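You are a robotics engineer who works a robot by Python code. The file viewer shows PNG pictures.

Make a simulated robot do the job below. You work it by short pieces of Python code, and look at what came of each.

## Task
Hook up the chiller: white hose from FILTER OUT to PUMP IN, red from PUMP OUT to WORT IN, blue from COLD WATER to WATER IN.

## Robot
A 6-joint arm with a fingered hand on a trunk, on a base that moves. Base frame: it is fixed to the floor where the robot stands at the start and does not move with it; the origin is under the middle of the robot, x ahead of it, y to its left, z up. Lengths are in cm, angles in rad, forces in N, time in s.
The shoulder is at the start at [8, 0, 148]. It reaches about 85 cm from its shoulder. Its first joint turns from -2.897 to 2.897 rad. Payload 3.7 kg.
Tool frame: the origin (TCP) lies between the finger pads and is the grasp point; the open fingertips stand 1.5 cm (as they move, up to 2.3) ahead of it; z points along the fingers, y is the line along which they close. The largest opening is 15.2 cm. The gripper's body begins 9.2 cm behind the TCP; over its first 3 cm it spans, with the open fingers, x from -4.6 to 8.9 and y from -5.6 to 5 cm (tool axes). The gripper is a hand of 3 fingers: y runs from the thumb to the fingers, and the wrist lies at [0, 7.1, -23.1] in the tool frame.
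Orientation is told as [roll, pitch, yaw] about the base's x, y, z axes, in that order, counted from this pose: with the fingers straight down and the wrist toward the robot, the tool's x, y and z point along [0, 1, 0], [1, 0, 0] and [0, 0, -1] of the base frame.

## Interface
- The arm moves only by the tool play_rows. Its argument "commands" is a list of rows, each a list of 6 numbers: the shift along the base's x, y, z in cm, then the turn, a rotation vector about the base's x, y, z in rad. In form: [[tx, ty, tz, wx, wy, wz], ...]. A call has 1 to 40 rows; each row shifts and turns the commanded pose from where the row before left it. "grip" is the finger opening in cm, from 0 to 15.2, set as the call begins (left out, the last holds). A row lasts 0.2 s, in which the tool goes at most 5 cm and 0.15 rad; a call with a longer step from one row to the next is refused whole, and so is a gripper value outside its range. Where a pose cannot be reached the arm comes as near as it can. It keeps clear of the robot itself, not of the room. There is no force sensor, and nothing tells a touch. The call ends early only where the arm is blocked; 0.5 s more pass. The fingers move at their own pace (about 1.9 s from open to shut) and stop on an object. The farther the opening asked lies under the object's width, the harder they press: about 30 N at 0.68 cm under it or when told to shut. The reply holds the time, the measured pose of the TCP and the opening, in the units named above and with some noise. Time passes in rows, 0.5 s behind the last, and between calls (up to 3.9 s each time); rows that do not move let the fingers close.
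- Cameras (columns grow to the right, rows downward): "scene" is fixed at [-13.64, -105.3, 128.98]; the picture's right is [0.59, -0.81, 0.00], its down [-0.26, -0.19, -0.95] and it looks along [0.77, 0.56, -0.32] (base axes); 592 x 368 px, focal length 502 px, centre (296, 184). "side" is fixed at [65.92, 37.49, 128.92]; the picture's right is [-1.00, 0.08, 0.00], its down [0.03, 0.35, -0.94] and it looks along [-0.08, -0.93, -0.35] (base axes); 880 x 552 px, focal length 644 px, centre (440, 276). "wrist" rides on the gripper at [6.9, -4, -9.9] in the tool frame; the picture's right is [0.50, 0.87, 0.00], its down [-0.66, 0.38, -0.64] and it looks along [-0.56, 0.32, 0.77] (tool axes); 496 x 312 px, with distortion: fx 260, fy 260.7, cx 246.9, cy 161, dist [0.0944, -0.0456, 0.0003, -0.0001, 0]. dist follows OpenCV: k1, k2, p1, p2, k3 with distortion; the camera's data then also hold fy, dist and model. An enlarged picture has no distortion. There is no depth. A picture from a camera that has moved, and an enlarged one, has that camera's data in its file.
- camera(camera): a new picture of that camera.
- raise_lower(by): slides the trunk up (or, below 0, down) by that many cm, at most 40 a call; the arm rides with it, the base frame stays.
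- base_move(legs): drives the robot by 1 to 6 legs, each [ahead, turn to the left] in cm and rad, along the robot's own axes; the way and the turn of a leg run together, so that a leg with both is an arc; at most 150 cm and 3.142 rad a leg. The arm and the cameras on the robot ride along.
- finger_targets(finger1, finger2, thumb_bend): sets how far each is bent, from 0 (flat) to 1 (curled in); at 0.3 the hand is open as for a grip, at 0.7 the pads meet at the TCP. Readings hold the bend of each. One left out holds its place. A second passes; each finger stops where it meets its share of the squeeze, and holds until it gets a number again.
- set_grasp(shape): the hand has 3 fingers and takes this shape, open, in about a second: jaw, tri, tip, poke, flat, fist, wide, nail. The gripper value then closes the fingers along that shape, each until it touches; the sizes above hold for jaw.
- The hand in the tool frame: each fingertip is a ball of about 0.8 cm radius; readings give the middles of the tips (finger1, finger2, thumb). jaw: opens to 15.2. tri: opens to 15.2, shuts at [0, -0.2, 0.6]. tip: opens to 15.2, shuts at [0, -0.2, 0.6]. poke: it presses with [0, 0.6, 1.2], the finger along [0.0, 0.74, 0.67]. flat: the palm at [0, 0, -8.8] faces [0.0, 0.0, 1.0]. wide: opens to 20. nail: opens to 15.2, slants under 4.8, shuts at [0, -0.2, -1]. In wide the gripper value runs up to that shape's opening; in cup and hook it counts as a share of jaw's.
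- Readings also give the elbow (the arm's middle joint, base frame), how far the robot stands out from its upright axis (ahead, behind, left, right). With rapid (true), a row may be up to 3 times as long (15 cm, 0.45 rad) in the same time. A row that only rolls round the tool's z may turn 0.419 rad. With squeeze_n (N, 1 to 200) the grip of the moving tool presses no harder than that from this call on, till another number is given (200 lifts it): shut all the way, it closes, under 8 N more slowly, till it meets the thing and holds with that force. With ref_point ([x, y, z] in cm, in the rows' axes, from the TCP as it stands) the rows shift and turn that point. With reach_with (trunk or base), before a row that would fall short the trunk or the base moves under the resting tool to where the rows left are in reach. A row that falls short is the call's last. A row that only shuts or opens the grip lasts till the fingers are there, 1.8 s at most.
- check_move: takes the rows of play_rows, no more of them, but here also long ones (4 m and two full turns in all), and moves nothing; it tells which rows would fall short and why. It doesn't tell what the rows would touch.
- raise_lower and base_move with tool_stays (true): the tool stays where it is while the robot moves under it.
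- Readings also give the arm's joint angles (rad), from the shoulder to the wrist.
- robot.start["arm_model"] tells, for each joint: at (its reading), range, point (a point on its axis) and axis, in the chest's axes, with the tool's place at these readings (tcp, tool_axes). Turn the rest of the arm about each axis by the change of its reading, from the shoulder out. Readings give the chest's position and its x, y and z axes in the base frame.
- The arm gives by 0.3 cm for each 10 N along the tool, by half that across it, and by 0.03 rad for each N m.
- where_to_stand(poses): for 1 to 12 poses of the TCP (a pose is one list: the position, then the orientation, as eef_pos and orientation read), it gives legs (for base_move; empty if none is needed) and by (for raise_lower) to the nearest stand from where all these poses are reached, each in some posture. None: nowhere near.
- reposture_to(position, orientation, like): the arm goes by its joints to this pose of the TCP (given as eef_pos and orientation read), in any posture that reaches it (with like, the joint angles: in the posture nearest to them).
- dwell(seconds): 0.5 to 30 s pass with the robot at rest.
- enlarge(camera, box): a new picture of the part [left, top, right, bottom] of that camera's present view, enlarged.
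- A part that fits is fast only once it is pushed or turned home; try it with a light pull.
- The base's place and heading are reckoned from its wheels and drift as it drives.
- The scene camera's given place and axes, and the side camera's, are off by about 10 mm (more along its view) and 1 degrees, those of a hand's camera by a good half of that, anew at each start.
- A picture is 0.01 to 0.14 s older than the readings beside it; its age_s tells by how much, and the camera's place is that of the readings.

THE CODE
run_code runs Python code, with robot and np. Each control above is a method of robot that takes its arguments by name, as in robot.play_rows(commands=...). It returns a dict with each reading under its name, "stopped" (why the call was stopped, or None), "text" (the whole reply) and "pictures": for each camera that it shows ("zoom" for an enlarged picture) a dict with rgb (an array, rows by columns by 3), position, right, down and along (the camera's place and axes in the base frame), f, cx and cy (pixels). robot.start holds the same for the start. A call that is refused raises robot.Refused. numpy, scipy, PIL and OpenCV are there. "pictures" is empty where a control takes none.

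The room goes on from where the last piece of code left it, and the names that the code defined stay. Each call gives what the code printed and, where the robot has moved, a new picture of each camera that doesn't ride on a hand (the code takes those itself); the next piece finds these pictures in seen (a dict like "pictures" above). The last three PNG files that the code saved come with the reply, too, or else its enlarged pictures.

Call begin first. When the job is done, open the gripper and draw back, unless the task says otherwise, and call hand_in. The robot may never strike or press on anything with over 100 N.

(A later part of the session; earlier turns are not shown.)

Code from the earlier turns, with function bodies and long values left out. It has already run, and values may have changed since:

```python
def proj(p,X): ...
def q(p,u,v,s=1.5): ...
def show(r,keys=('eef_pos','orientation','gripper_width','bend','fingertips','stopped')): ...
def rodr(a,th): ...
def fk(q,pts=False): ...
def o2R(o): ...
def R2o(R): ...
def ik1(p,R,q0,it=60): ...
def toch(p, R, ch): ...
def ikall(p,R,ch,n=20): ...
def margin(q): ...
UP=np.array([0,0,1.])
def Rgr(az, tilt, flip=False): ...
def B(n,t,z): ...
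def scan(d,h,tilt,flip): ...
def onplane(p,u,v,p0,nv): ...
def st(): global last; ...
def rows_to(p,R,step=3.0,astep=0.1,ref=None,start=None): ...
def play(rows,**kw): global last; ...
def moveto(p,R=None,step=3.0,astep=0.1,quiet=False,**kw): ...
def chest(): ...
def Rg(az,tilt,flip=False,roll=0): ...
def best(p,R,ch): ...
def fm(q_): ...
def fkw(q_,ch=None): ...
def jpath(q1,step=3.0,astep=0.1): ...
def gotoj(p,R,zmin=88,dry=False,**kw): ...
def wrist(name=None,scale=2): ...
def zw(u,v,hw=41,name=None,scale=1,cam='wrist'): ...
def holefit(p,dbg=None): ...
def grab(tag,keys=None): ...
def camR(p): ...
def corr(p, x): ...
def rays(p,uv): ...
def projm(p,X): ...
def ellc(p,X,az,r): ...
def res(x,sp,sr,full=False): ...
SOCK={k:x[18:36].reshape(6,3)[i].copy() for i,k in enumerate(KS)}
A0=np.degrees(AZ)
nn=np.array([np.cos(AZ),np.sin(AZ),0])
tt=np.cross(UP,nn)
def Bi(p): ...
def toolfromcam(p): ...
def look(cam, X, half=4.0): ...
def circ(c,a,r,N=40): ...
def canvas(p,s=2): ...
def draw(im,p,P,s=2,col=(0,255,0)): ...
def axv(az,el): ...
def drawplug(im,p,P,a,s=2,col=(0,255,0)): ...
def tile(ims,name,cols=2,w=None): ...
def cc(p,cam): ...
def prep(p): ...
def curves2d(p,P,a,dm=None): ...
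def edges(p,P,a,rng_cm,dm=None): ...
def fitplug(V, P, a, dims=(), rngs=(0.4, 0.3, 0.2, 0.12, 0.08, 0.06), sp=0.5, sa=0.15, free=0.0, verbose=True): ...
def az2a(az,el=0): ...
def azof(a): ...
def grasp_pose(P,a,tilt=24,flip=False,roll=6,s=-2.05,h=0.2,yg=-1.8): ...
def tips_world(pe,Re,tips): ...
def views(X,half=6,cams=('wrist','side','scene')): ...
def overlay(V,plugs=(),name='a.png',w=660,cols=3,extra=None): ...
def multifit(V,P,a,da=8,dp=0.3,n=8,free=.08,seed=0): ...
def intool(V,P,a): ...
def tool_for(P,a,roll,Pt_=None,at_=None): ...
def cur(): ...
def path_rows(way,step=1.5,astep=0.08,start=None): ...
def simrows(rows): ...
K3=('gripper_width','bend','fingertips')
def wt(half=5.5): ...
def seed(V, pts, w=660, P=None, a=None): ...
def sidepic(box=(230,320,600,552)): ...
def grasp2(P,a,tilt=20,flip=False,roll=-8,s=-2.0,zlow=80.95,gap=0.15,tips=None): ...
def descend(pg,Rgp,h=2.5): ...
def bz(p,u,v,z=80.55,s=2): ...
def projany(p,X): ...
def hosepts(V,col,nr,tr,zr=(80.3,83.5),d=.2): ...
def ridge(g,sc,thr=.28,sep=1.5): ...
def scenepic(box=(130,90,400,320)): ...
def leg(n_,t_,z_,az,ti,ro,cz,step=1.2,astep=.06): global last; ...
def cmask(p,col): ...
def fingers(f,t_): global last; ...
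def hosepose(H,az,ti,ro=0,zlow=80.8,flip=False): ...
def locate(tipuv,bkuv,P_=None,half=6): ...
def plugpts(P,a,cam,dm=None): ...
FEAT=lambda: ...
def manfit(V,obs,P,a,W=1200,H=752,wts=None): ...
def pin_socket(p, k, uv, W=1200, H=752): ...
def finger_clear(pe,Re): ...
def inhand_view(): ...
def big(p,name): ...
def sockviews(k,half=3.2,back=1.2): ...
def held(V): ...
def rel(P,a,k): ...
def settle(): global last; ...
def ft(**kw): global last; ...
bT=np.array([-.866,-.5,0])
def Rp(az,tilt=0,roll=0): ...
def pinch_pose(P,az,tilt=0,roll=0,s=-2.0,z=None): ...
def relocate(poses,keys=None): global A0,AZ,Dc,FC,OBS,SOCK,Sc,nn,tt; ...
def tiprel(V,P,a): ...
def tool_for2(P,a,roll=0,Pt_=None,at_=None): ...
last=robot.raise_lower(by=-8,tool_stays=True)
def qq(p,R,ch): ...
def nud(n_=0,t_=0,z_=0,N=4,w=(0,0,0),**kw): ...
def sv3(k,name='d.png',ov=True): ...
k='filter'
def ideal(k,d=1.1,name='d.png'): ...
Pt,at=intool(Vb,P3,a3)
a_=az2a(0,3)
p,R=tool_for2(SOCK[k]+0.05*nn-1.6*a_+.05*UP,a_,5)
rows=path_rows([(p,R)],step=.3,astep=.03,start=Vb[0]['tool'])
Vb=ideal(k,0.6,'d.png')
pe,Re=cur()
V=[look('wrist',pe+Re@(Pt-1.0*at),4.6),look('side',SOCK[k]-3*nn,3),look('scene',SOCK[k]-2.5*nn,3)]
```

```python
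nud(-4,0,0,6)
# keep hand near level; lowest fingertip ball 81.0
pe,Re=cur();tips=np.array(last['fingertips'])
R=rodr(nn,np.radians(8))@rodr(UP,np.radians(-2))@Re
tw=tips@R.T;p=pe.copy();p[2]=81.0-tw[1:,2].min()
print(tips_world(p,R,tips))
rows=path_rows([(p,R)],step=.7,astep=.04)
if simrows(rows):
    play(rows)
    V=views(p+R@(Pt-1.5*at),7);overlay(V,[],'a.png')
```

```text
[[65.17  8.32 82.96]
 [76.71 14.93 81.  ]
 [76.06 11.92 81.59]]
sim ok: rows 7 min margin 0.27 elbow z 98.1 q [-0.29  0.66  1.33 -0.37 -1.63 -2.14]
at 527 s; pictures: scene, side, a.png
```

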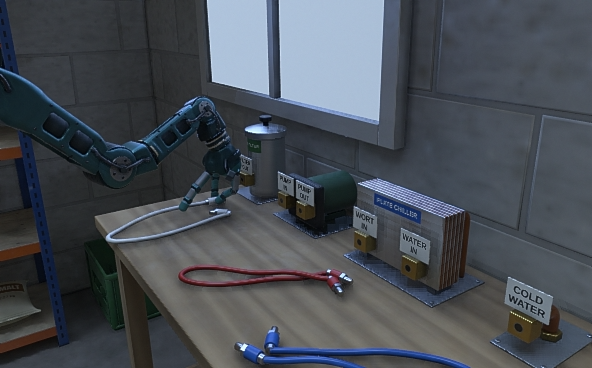

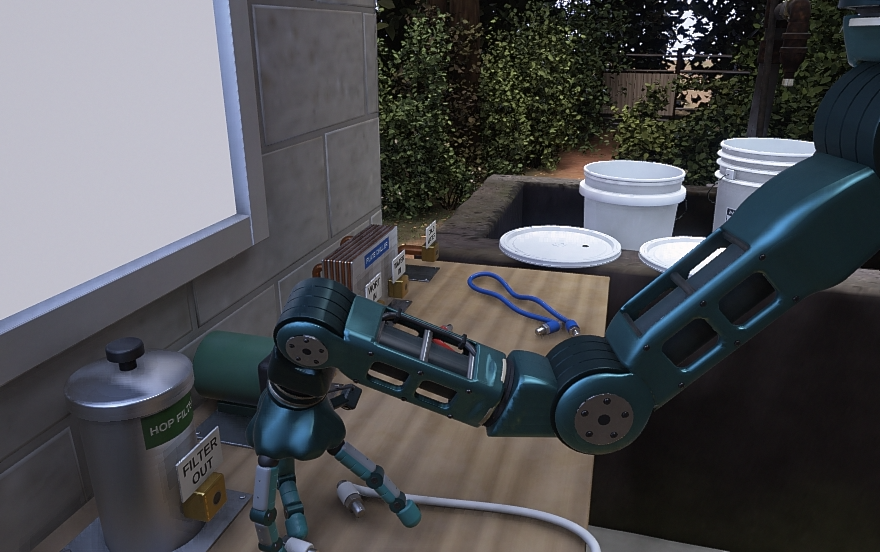

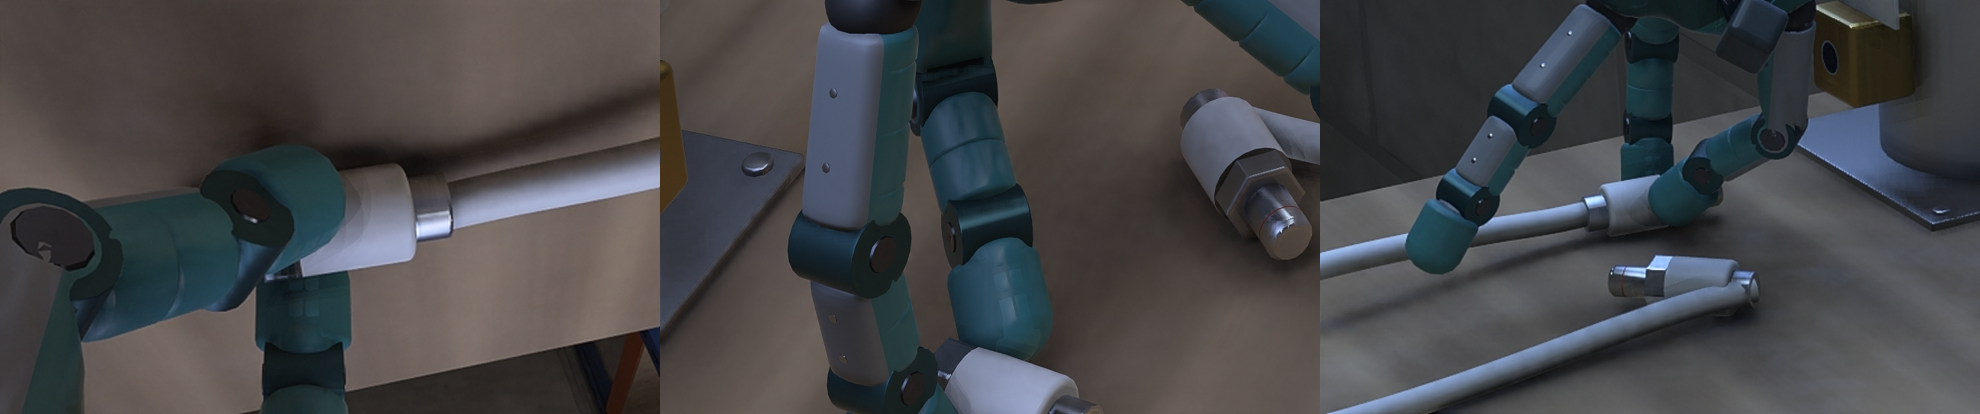

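```python
nud(2.5,-3,0,6)
ft(finger2=0.57,thumb_bend=0.57);settle();show(last,K3)
nud(-1.5,0,3.5,4)
V=views(B(78,10.5,81.1),7);overlay(V,[],'a.png')
```

```text
{'gripper_width': 12.56, 'bend': [0.01, 0.55, 0.51], 'fingertips': [[9.94, 5.67, -1.31], [-3.09, 1.84, 0.78], [0.07, -4.19, 0.51]]}
at 534 s; pictures: scene, side, a.png
```

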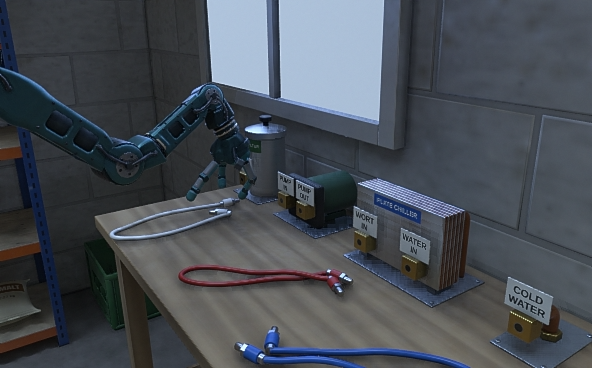

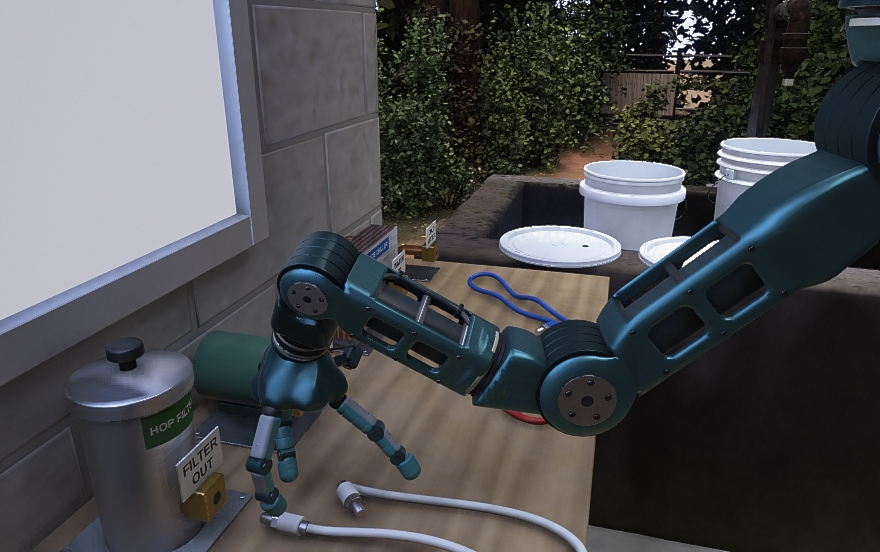

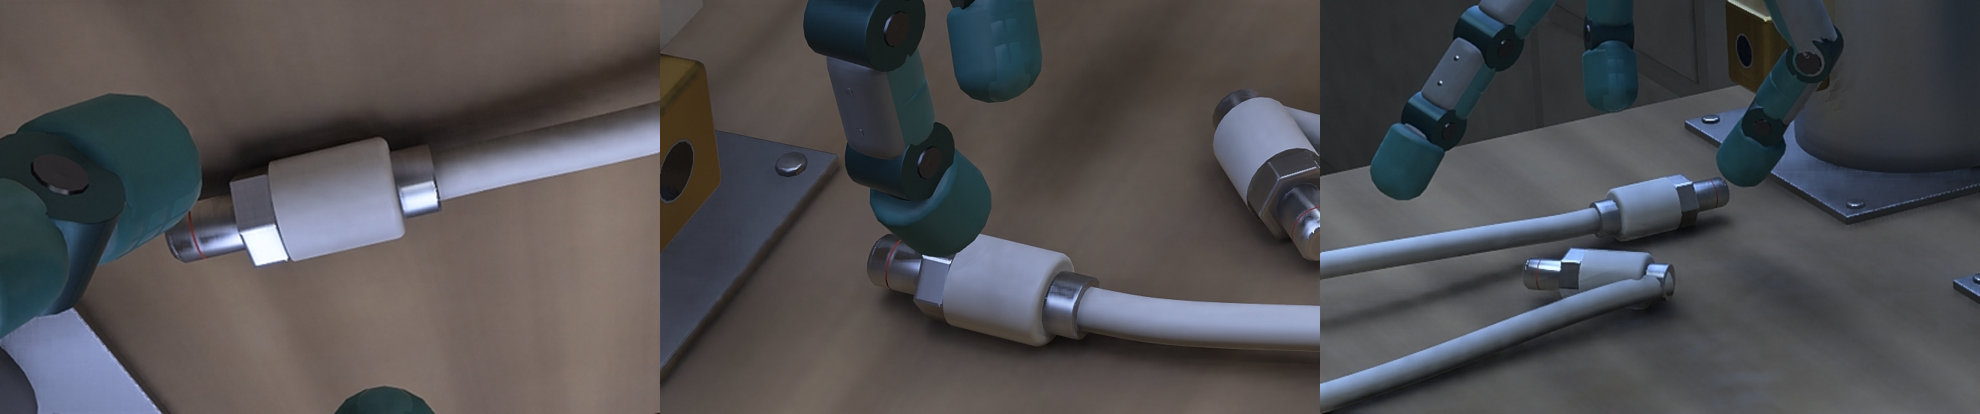

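```python
P2,a2=multifit(V,B(79.4,10.7,81.15),az2a(-2,0),da=6,dp=.3,n=10)
overlay(V,[(P2,a2)],'a.png')
ft(finger2=0.5,thumb_bend=0.5);ft(finger2=0.595,thumb_bend=0.595);settle();show(last,K3)
```

```text
score 178.2 P [79.63 10.32 81.11] az -1.7 el 0.0 n [77, 73, 84] off [-0.08, 0.02, 0.16, -0.21, -0.08, -0.02] {}
{'gripper_width': 11.77, 'bend': [0.01, 0.59, 0.6], 'fingertips': [[9.94, 5.67, -1.31], [-2.59, 1.51, 0.63], [0.0, -2.92, 0.73]]}
at 536 s; pictures: scene, side, a.png
```

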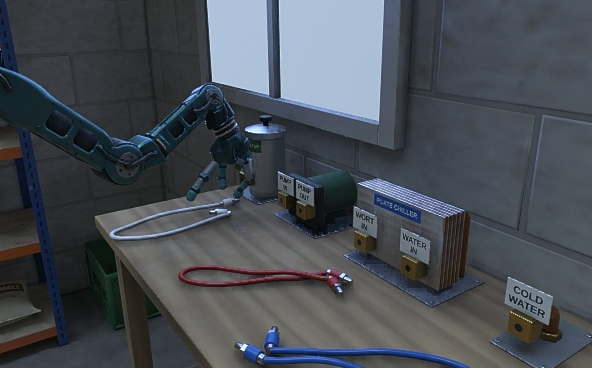

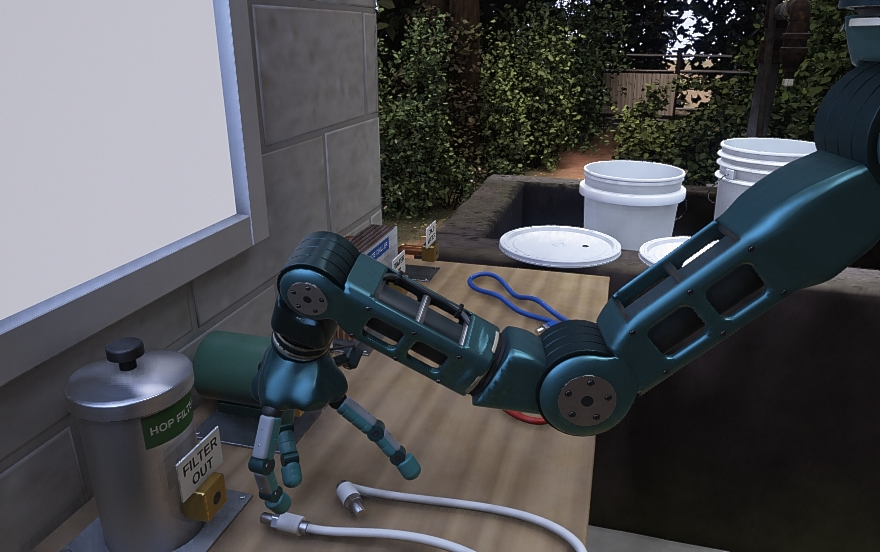

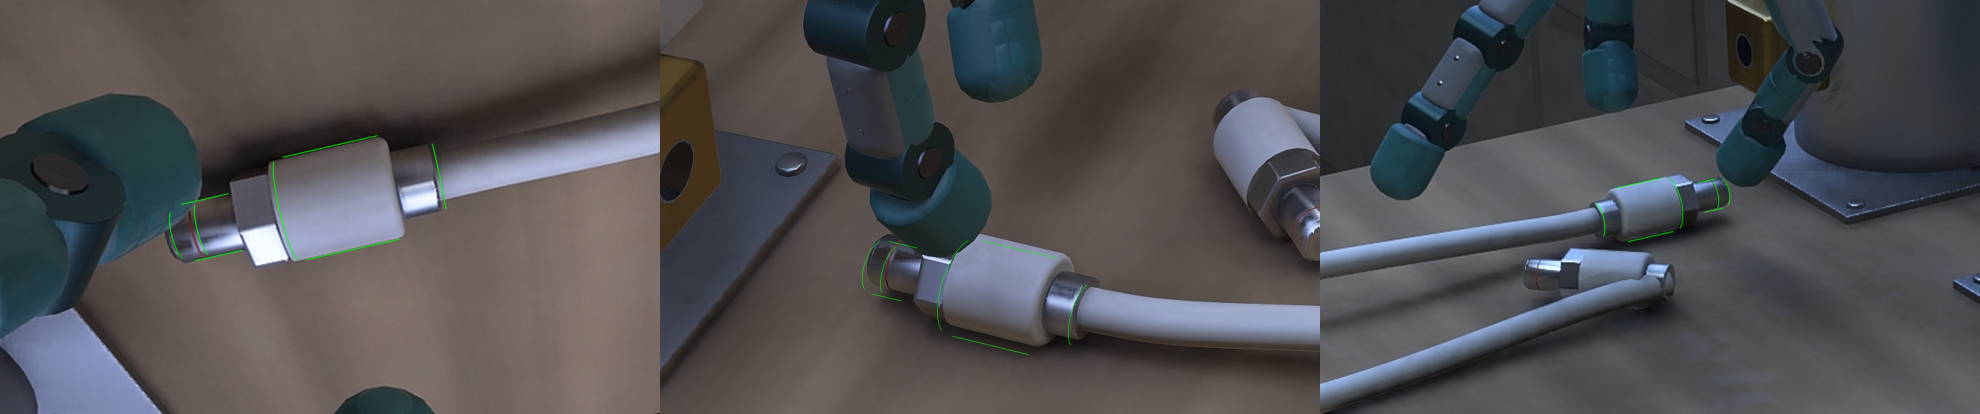

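```python
def straddle(P,a,s=-2.3,z=81.05,tilt=3,roll=0,h=2.5):
    pg,Rgp=pinch_pose(P,azof(a)-A0,tilt,roll,s=s,z=z)
    rows=path_rows([(pg+h*UP,Rgp)],step=1.2,astep=.08)
    if not simrows(rows):return None
    play(rows)
    pe=np.mean([cur()[0],st()[0]],0);d=pg-pe
    play([[d[0]/2,d[1]/2,-.5,0,0,0]]*2+[[0,0,(d[2]+1)/4,0,0,0]]*4,squeeze_n=60)
    pe,Re=cur();print('off',Bi(pe-pg));print(tips_world(pe,Re,np.array(last['fingertips'])))
    return pg,Rgp
def pr():
    t_=np.array(last['fingertips']);print('bend',last['bend'],'f2 r %.2f z %.2f  th r %.2f z %.2f  gap %.2f'%(t_[1,:2]@[-.866,.5],t_[1,2],-t_[2,1],t_[2,2],np.linalg.norm(t_[1]-t_[2])),t_[1:].tolist())
pg,Rgp=straddle(P2,a2)
V=views(P2-1.5*a2,5);overlay(V,[(P2,a2)],'a.png')
ft(finger2=0.645,thumb_bend=0.645);pr()
ft(finger2=0.68,thumb_bend=0.68);pr();settle();pr()
V=views(P2-1.5*a2,5);overlay(V,[(P2,a2)],'b.png')
```

```text
sim ok: rows 5 min margin 0.21 elbow z 98.9 q [-0.4   0.71  1.29 -0.74 -1.79 -1.9 ]
off [ 0.09 -0.16 -0.09]
[[64.84 10.55 82.18]
 [77.88 12.87 80.98]
 [77.76  7.7  80.85]]
bend [0.01, 0.7, 0.58] f2 r 0.92 z 0.29  th r 2.78 z 0.50  gap 3.36 [[-0.8, 0.45, 0.29], [0.09, -2.78, 0.5]]
bend [0.01, 0.61, 0.66] f2 r 2.45 z 0.97  th r 1.10 z 0.25  gap 3.15 [[-2.16, 1.16, 0.97], [-0.08, -1.1, 0.25]]
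bend [0.0, 0.61, 0.65] f2 r 2.23 z 0.91  th r 1.51 z 0.51  gap 3.33 [[-1.88, 1.2, 0.91], [0.01, -1.51, 0.51]]
at 543 s; pictures: scene, side, a.png, b.png
```

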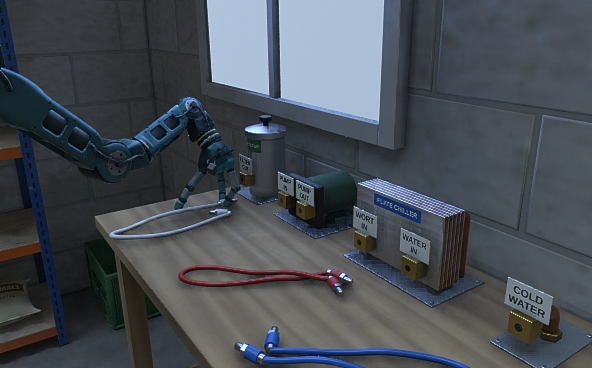

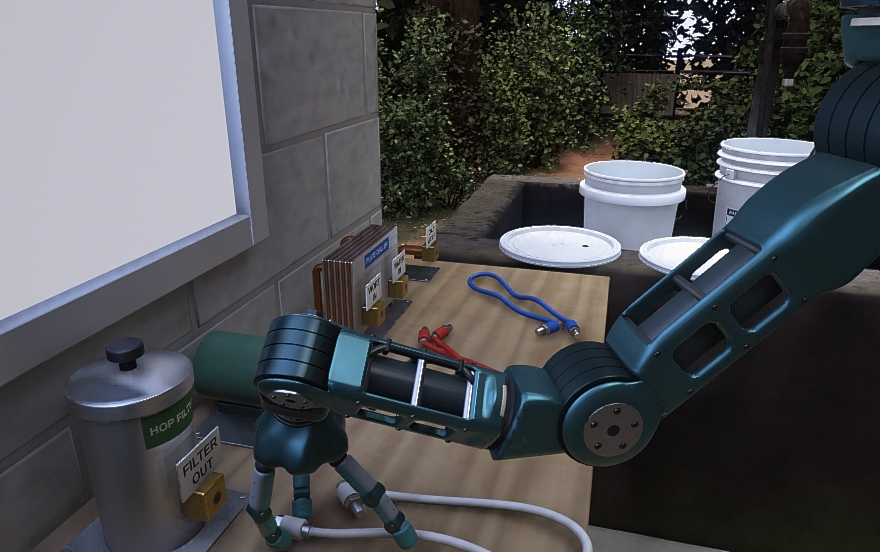

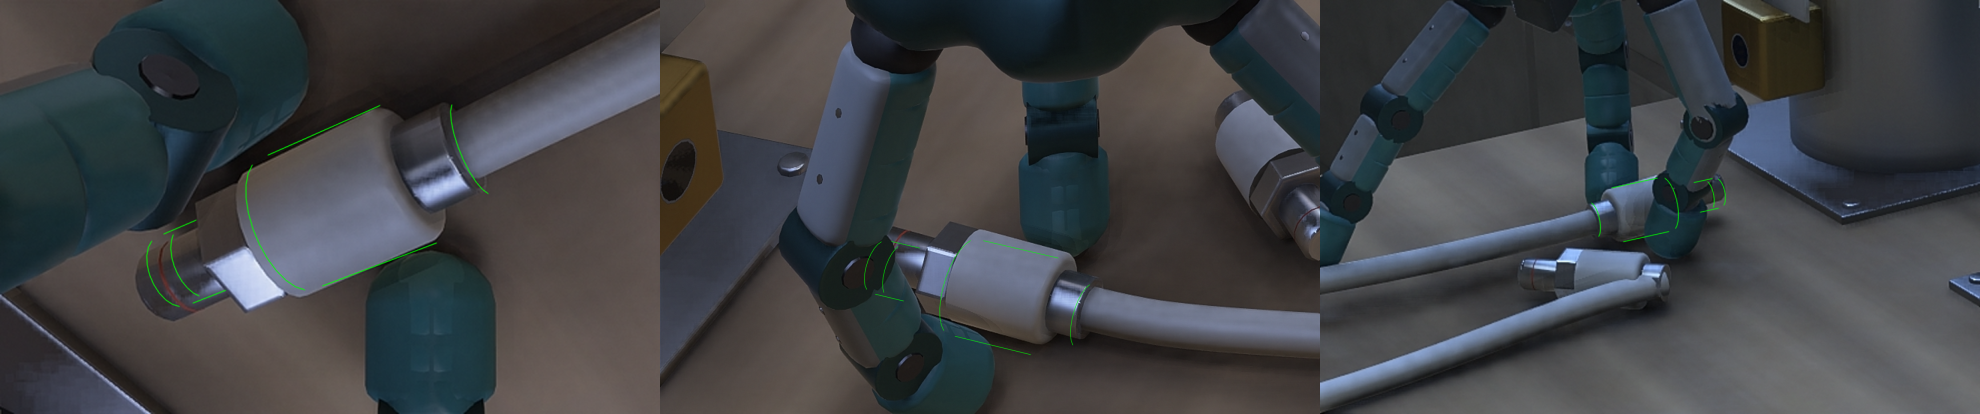

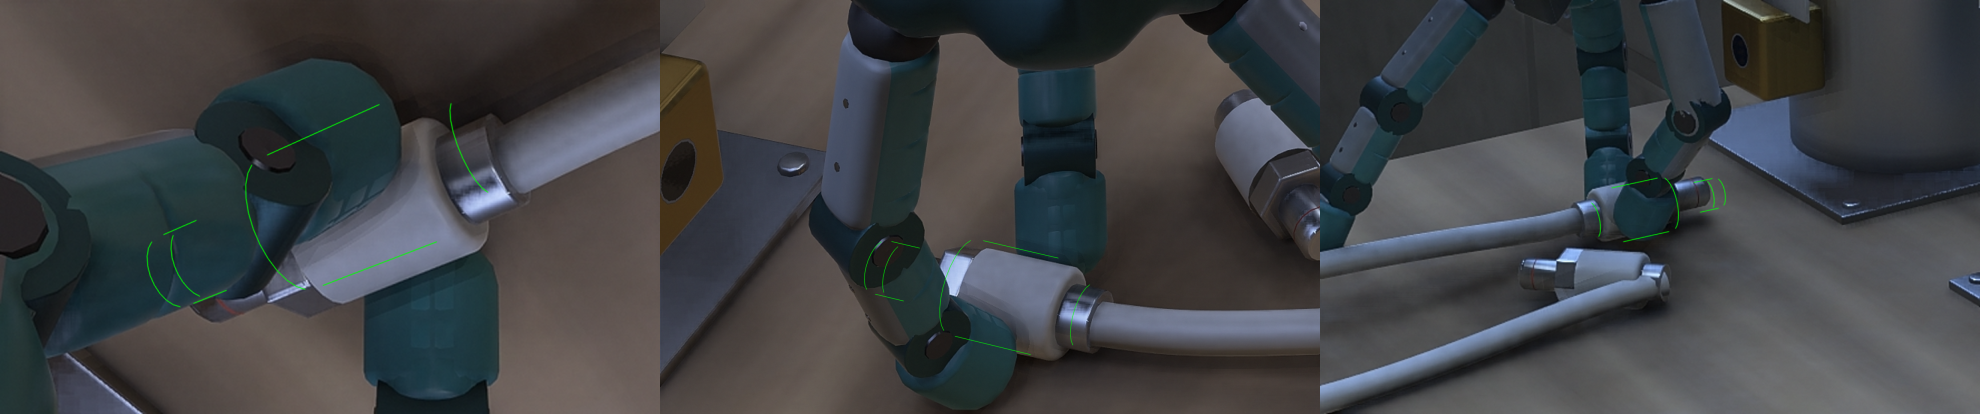

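```python
nud(0,0,2,4);pr();settle();pr()
V=views(P2-2*a2+2*UP,4.5)
P3,a3=multifit(V,P2-0.5*a2+.25*tt+2*UP,a2,da=5,dp=.25,n=10);Pt,at=intool(V,P3,a3);tiprel(V,P3,a3)
overlay(V,[(P3,a3)],'b.png',w=880,cols=2)
```

```text
bend [0.01, 0.58, 0.69] f2 r 2.63 z 1.26  th r 0.64 z 0.56  gap 3.07 [[-2.3, 1.28, 1.26], [-0.01, -0.64, 0.56]]
bend [0.01, 0.58, 0.69] f2 r 2.63 z 1.26  th r 0.64 z 0.56  gap 3.07 [[-2.3, 1.28, 1.26], [-0.01, -0.64, 0.56]]
score 56.8 P [78.98 10.58 82.71] az 0.0 el -11.2 n [13, 10, 47] off [-0.07, -0.01, 0.01, 0.01, -0.08, -0.03] {}
in tool [-2.5  -1.11  0.89] [-0.852, -0.461, 0.247]
  s -14.28 lat 0.04 up -1.36  r 1.36
  s -1.19 lat 2.01 up -0.68  r 2.12
  s -2.43 lat -0.77 up -0.27  r 0.82
at 544 s; pictures: scene, side, b.png
```

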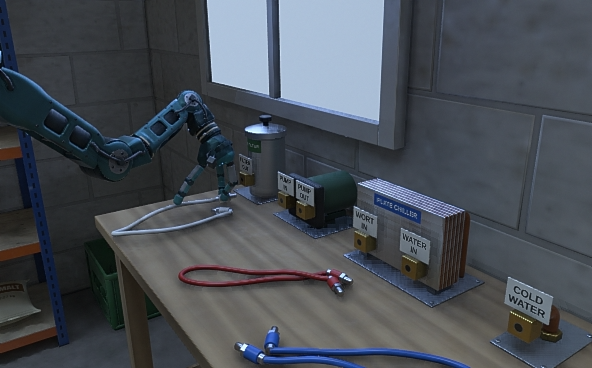

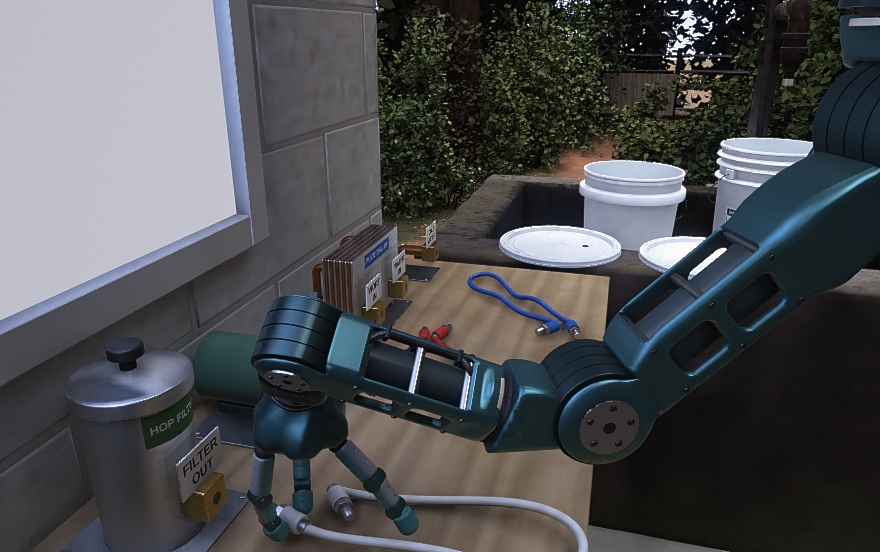

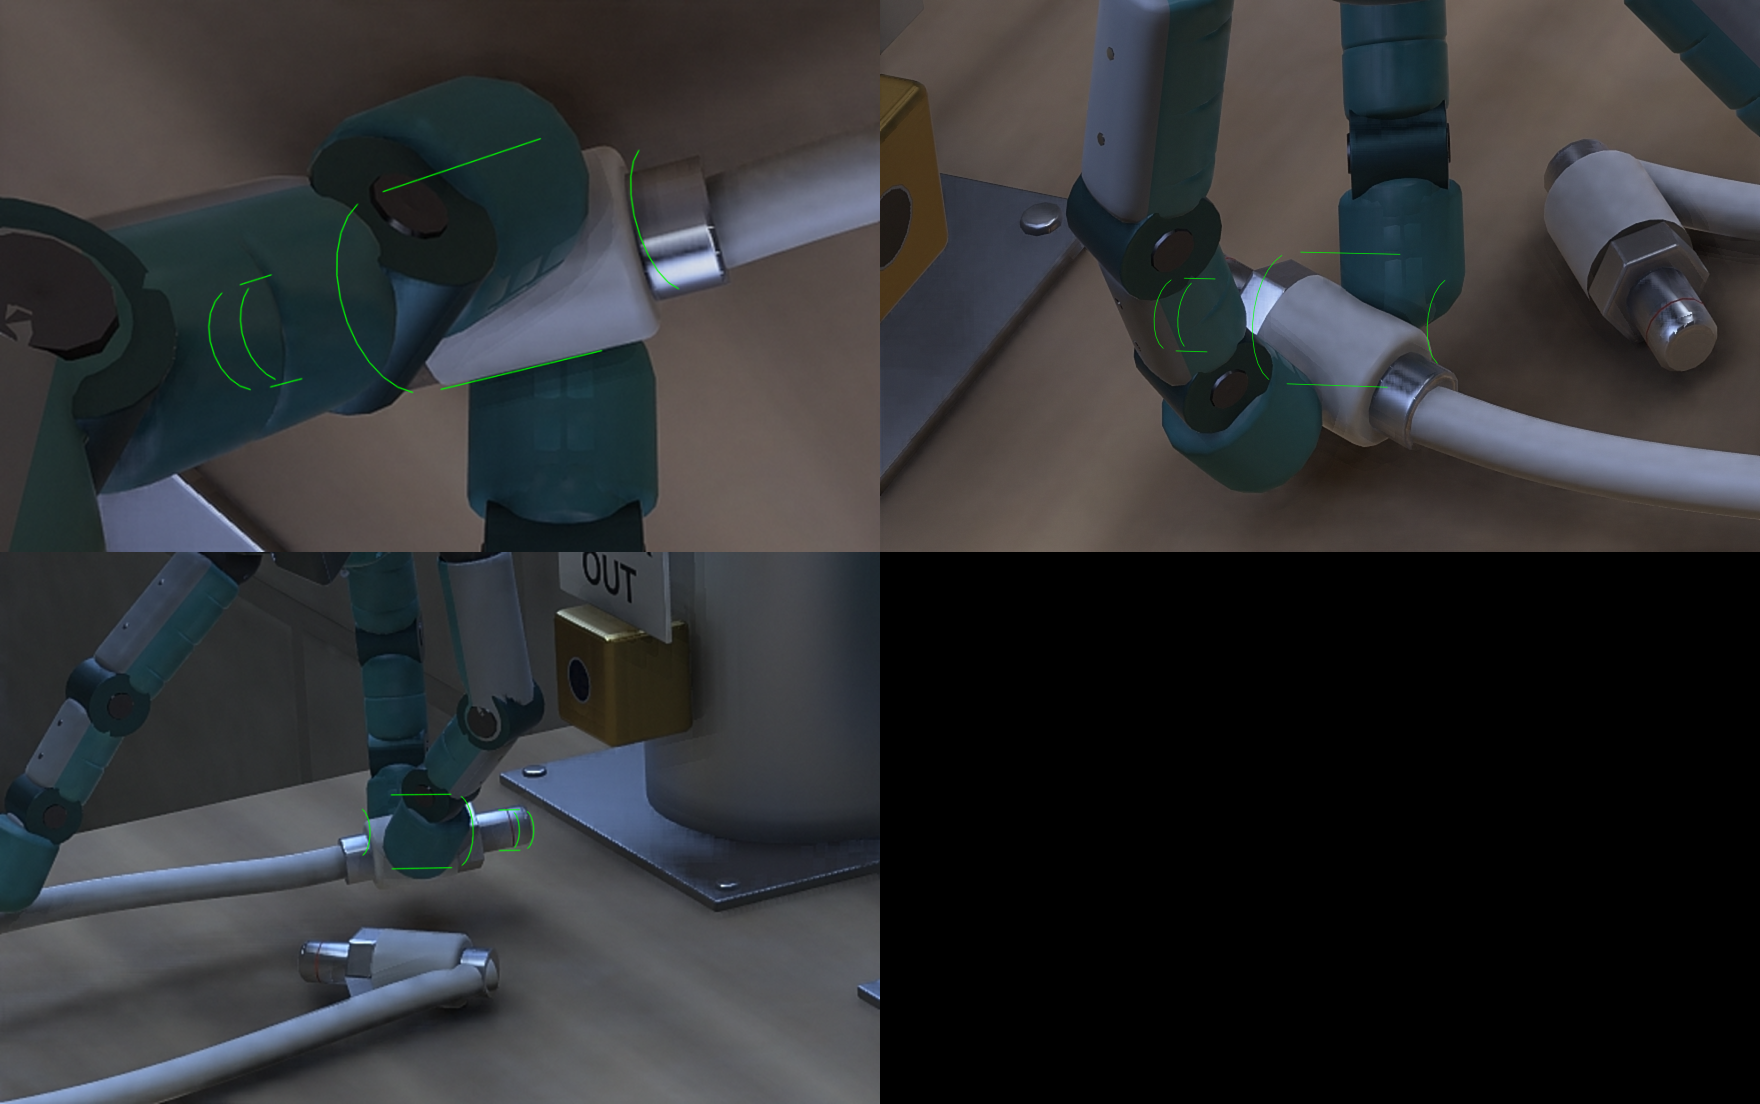

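```python
nud(0,0,-0.9,2)
for th in (0.665,0.65,0.635):
    ft(finger2=0.72,thumb_bend=th);pr();last=robot.dwell(seconds=0.5);pr()
V=views(P2-2*a2+1.1*UP,4.5)
overlay(V,[],'b.png',w=880,cols=2)
```

```text
bend [0.01, 0.7, 0.63] f2 r 0.94 z 0.62  th r 2.02 z 0.66  gap 2.64 [[-0.8, 0.49, 0.62], [0.02, -2.02, 0.66]]
bend [0.01, 0.7, 0.63] f2 r 0.94 z 0.62  th r 2.02 z 0.66  gap 2.64 [[-0.8, 0.49, 0.62], [0.02, -2.02, 0.66]]
bend [0.01, 0.74, 0.66] f2 r 0.11 z 0.21  th r 1.66 z 0.58  gap 1.77 [[-0.09, 0.07, 0.21], [-0.02, -1.66, 0.58]]
bend [0.01, 0.71, 0.65] f2 r 0.67 z 0.53  th r 1.82 z 0.55  gap 2.22 [[-0.59, 0.32, 0.53], [0.01, -1.82, 0.55]]
bend [0.01, 0.72, 0.63] f2 r 0.48 z 0.41  th r 2.24 z 0.56  gap 2.46 [[-0.46, 0.16, 0.41], [0.07, -2.24, 0.56]]
bend [0.01, 0.72, 0.63] f2 r 0.48 z 0.41  th r 2.24 z 0.56  gap 2.46 [[-0.46, 0.16, 0.41], [0.07, -2.24, 0.56]]
at 550 s; pictures: scene, side, b.png
```

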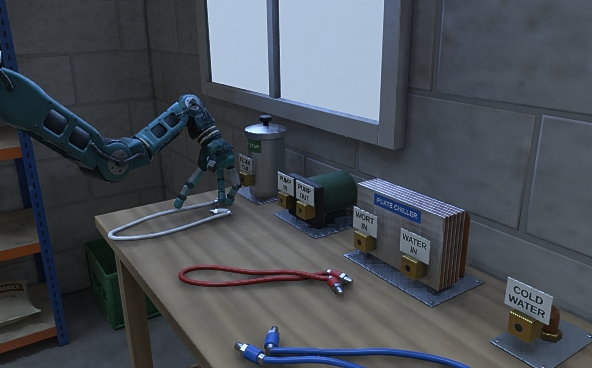

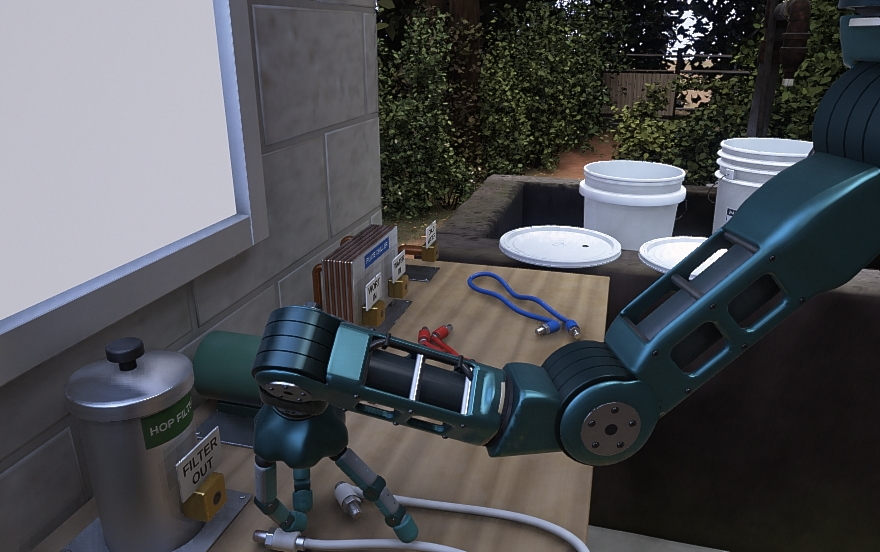

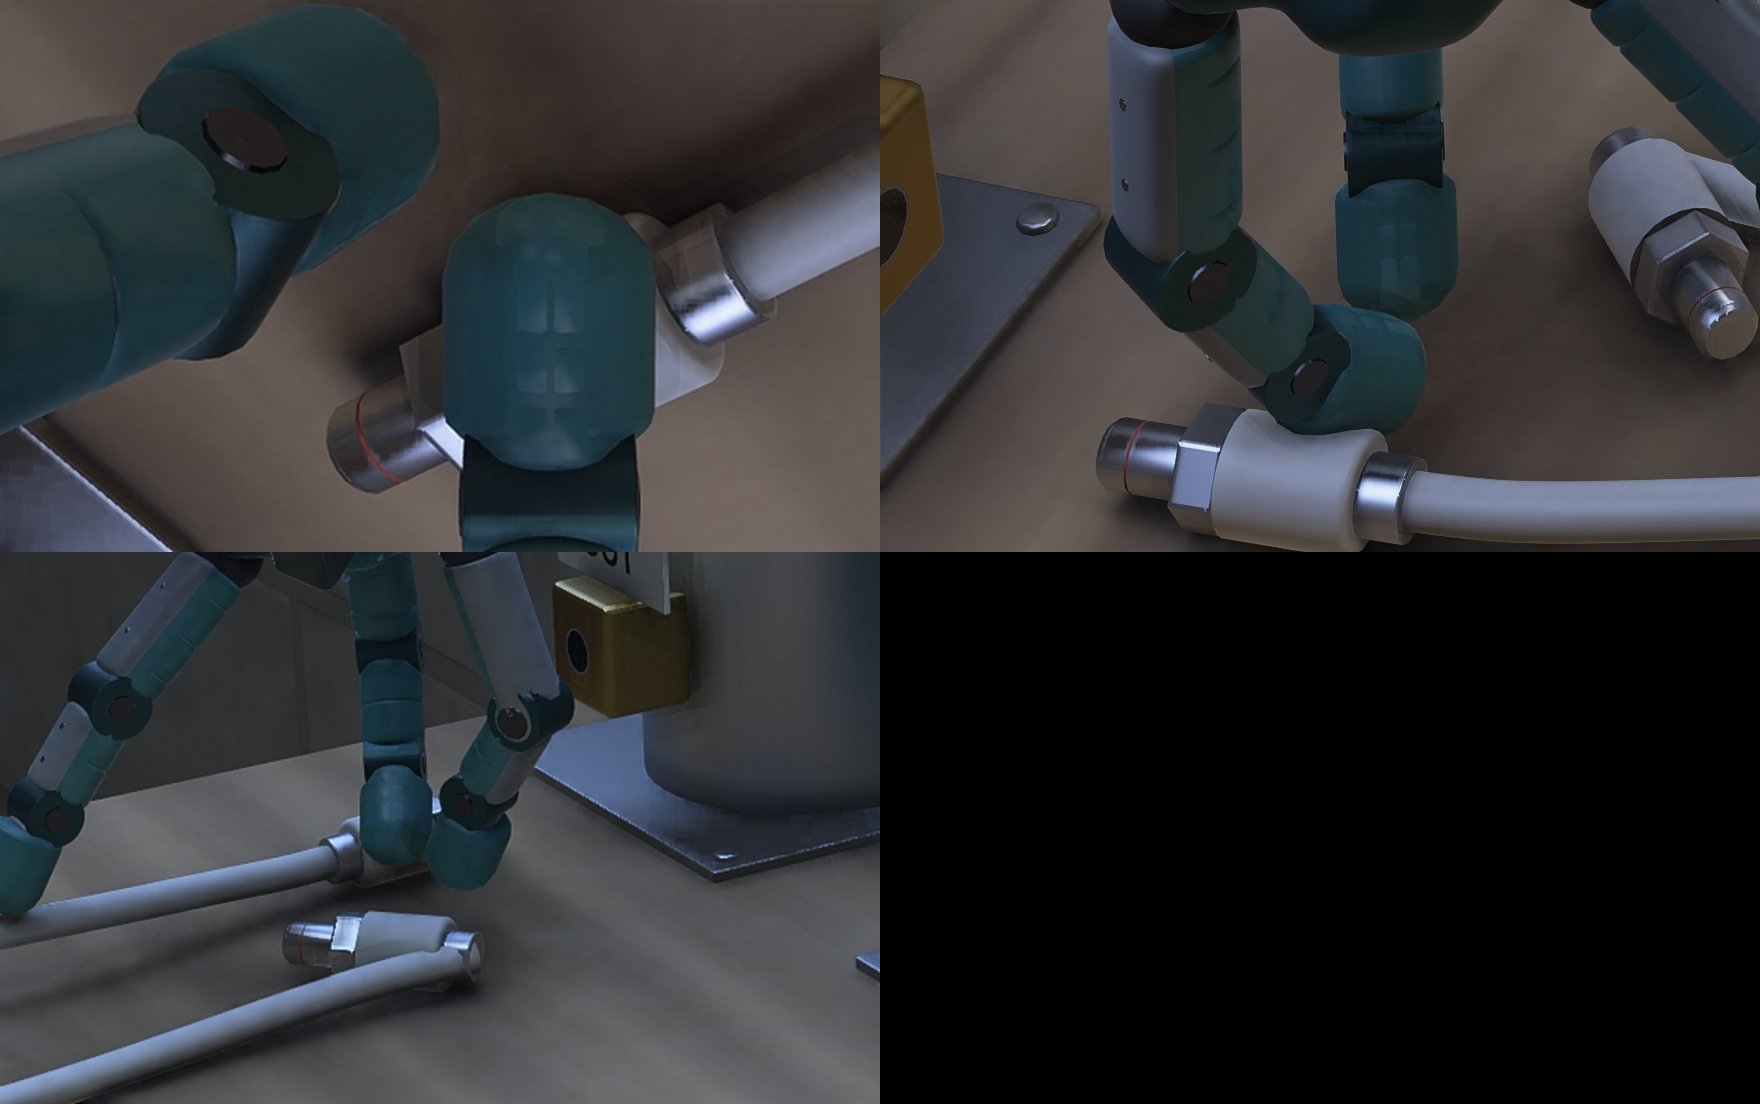

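```python
nud(0,0,2.5,3,squeeze_n=12)
ft(finger2=0.5,thumb_bend=0.5);ft(finger2=0.585,thumb_bend=0.61);settle();pr()
nud(-1,0,0,2)
V=views(B(77.5,12.2,81.1),6)
P2,a2=multifit(V,B(79.3,12.3,81.15),az2a(8,0),da=6,dp=.4,n=12)
overlay(V,[(P2,a2)],'a.png')
```

```text
bend [0.01, 0.58, 0.61] f2 r 3.09 z 0.50  th r 2.50 z 0.59  gap 4.86 [[-2.65, 1.59, 0.5], [-0.03, -2.5, 0.59]]
score 170.6 P [79.06 12.78 81.08] az 3.6 el 0.6 n [88, 74, 72] off [-0.04, 0.1, 0.21, -0.2, -0.15, -0.06] {}
at 555 s; pictures: scene, side, a.png
```

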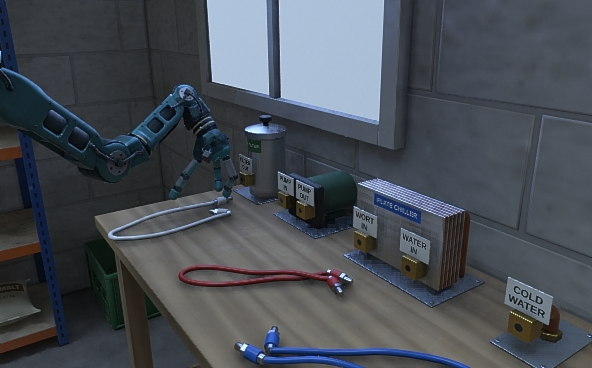

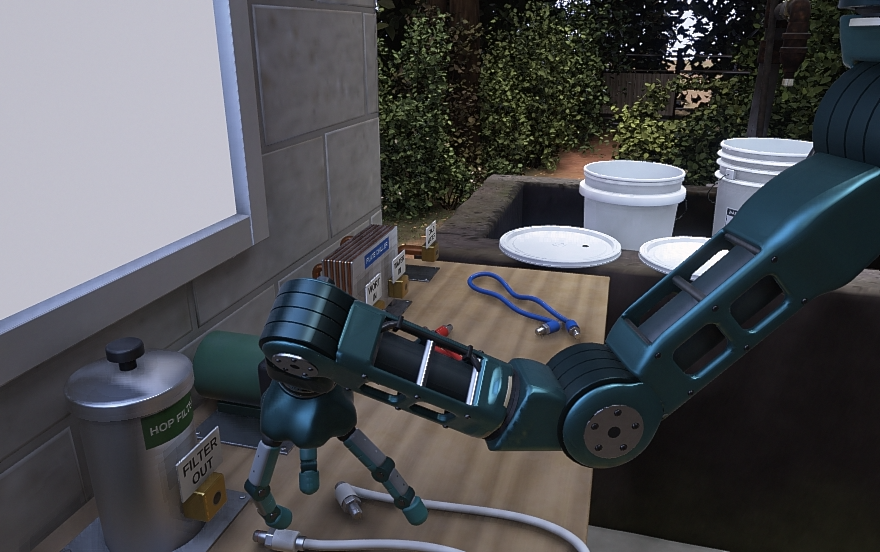

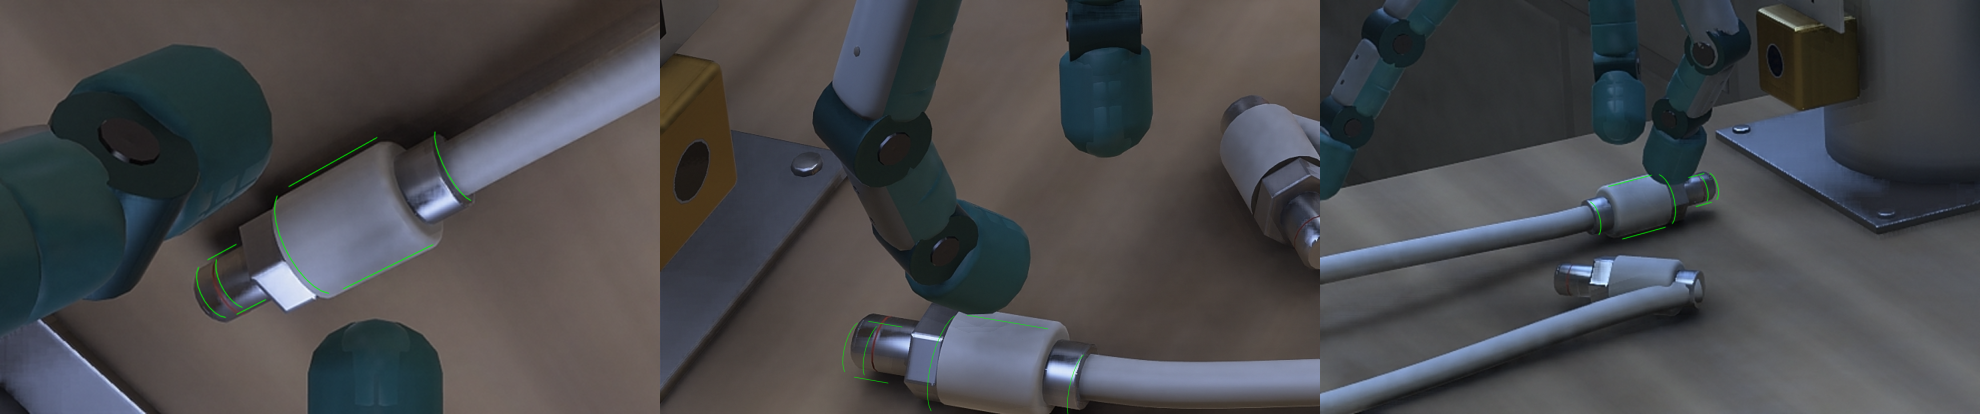

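```python
def pinch2(P,a,s=-2.2,z=80.98,tilt=3,roll=0,rt=2.2,rf=1.7,h=2.5,side=0.55):
    tT=np.array([0,-rt,.6]);tF=np.array([-.866*rf,.5*rf,.6]);M=(tT+tF)/2;l=(tF-tT)/np.linalg.norm(tF-tT)
    fw=np.array([-l[1],l[0],0]);dz=np.degrees(np.arctan2(np.cross(bT,fw)[2],bT@fw))   # tool z is down: +dz turns right
    az=azof(a)-A0;ah=az2a(az);lf=np.cross(UP,ah)
    R=rodr(ah,np.radians(roll))@rodr(lf,-np.radians(tilt))@Rg(A0+az+30+dz,0)
    G=P+s*ah;G[2]=z;pg=G-R@M
    rows=path_rows([(pg+h*UP-side*lf,R)],step=1.2,astep=.08)
    if not simrows(rows):return None
    play(rows,squeeze_n=16)
    pe=np.mean([cur()[0],st()[0]],0);d=pg-side*lf-pe
    play([[d[0]/2,d[1]/2,-.5,0,0,0]]*2+[[0,0,(d[2]+1)/4,0,0,0]]*4+[[*(lf*side/2),0,0,0]]*2)
    pe,Re=cur();print('dz %.1f'%dz,'off',Bi(pe-pg));print(tips_world(pe,Re,np.array(last['fingertips'])))
    return pg,R
ft(finger2=0.565,thumb_bend=0.625);settle();pr()
pg,Rgp=pinch2(P2,a2)
V=views(P2-1.5*a2,5);overlay(V,[(P2,a2)],'a.png')
ft(finger2=0.72);pr();settle();pr()
V=views(P2-1.5*a2,5);overlay(V,[(P2,a2)],'b.png')
```

```text
bend [0.01, 0.56, 0.62] f2 r 3.40 z 0.63  th r 2.43 z 0.63  gap 5.10 [[-2.93, 1.72, 0.63], [0.04, -2.43, 0.63]]
sim ok: rows 2 min margin 0.19 elbow z 99.1 q [-0.43  0.72  1.27 -0.74 -1.79 -1.88]
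dz -4.2 off [-0.08  0.04  0.05]
[[64.28 13.02 82.27]
 [77.53 15.84 81.04]
 [76.92 10.89 80.99]]
bend [0.01, 0.59, 0.62] f2 r 2.65 z 1.06  th r 2.34 z 0.67  gap 4.29 [[-2.33, 1.27, 1.06], [-0.05, -2.34, 0.67]]
bend [0.01, 0.6, 0.62] f2 r 2.53 z 0.91  th r 2.34 z 0.67  gap 4.19 [[-2.21, 1.24, 0.91], [-0.05, -2.34, 0.67]]
at 560 s; pictures: scene, side, a.png, b.png
```

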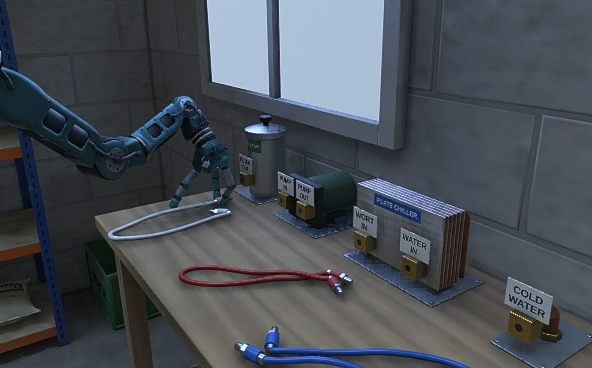

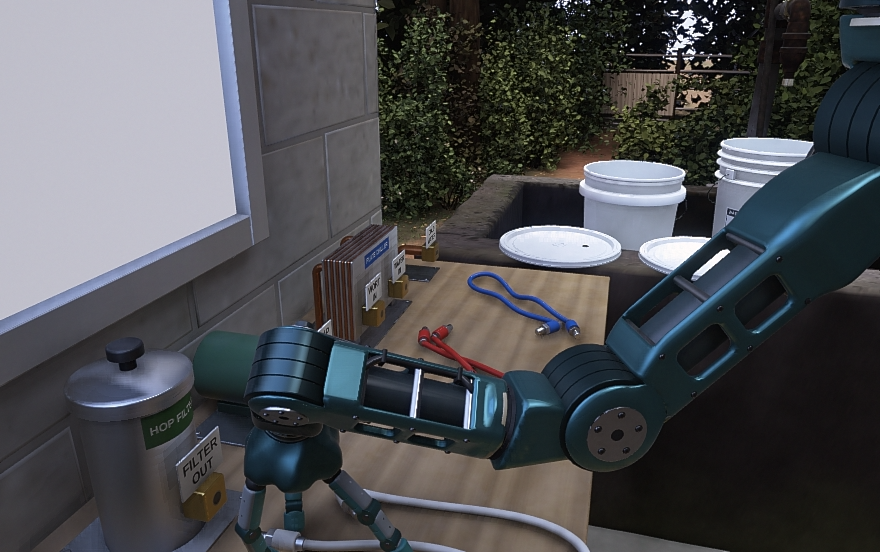

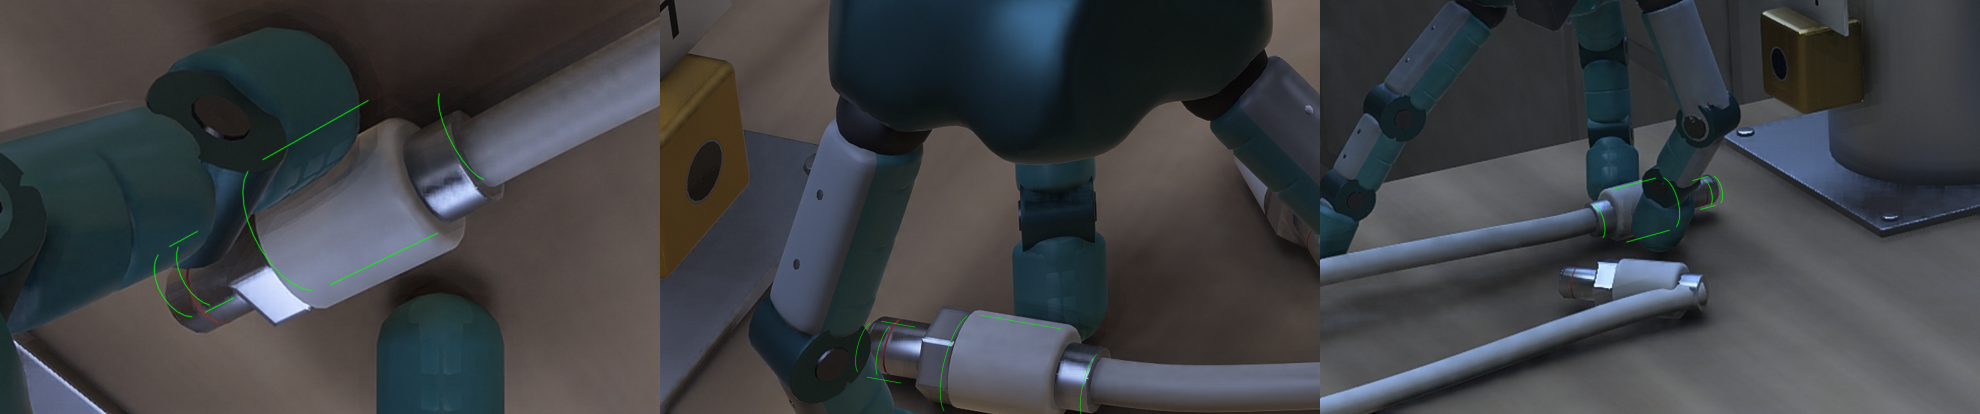

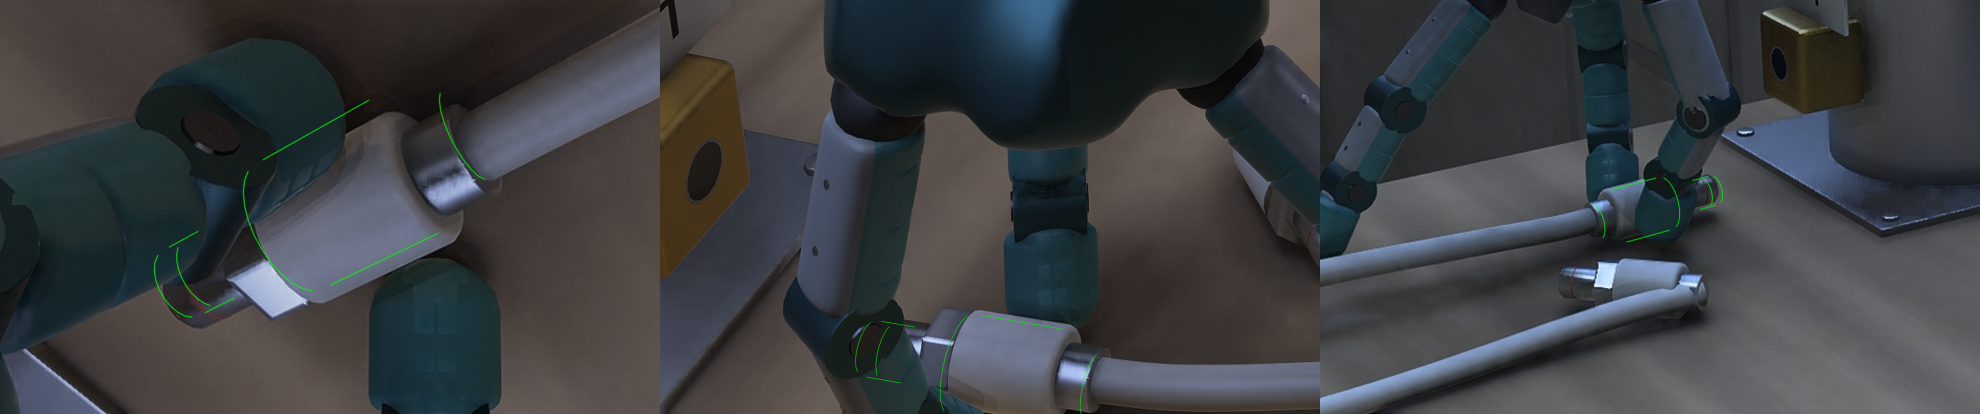

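```python
pe,Re=cur();tp=np.array(last['fingertips'])@Re.T;print(tips_world(pe,Re,np.array(last['fingertips'])))
nud(0,0,0.0,4,w=np.radians(6)*a2,ref_point=[float(x) for x in tp[2]]);pr();settle();pr()
print(tips_world(*cur(),np.array(last['fingertips'])))
V=views(P2-1.5*a2,5);overlay(V,[(P2,a2)],'b.png')
```

```text
[[64.4  13.05 82.51]
 [77.28 15.12 81.09]
 [77.12 10.94 81.29]]
bend [0.01, 0.63, 0.62] f2 r 1.81 z 1.22  th r 2.37 z 0.63  gap 3.69 [[-1.57, 0.9, 1.22], [0.03, -2.37, 0.63]]
bend [0.01, 0.64, 0.61] f2 r 1.65 z 1.13  th r 2.37 z 0.63  gap 3.54 [[-1.44, 0.81, 1.13], [0.03, -2.37, 0.63]]
[[64.35 12.68 82.62]
 [76.74 14.27 80.9 ]
 [77.01 10.74 81.02]]
at 562 s; pictures: scene, side, b.png
```

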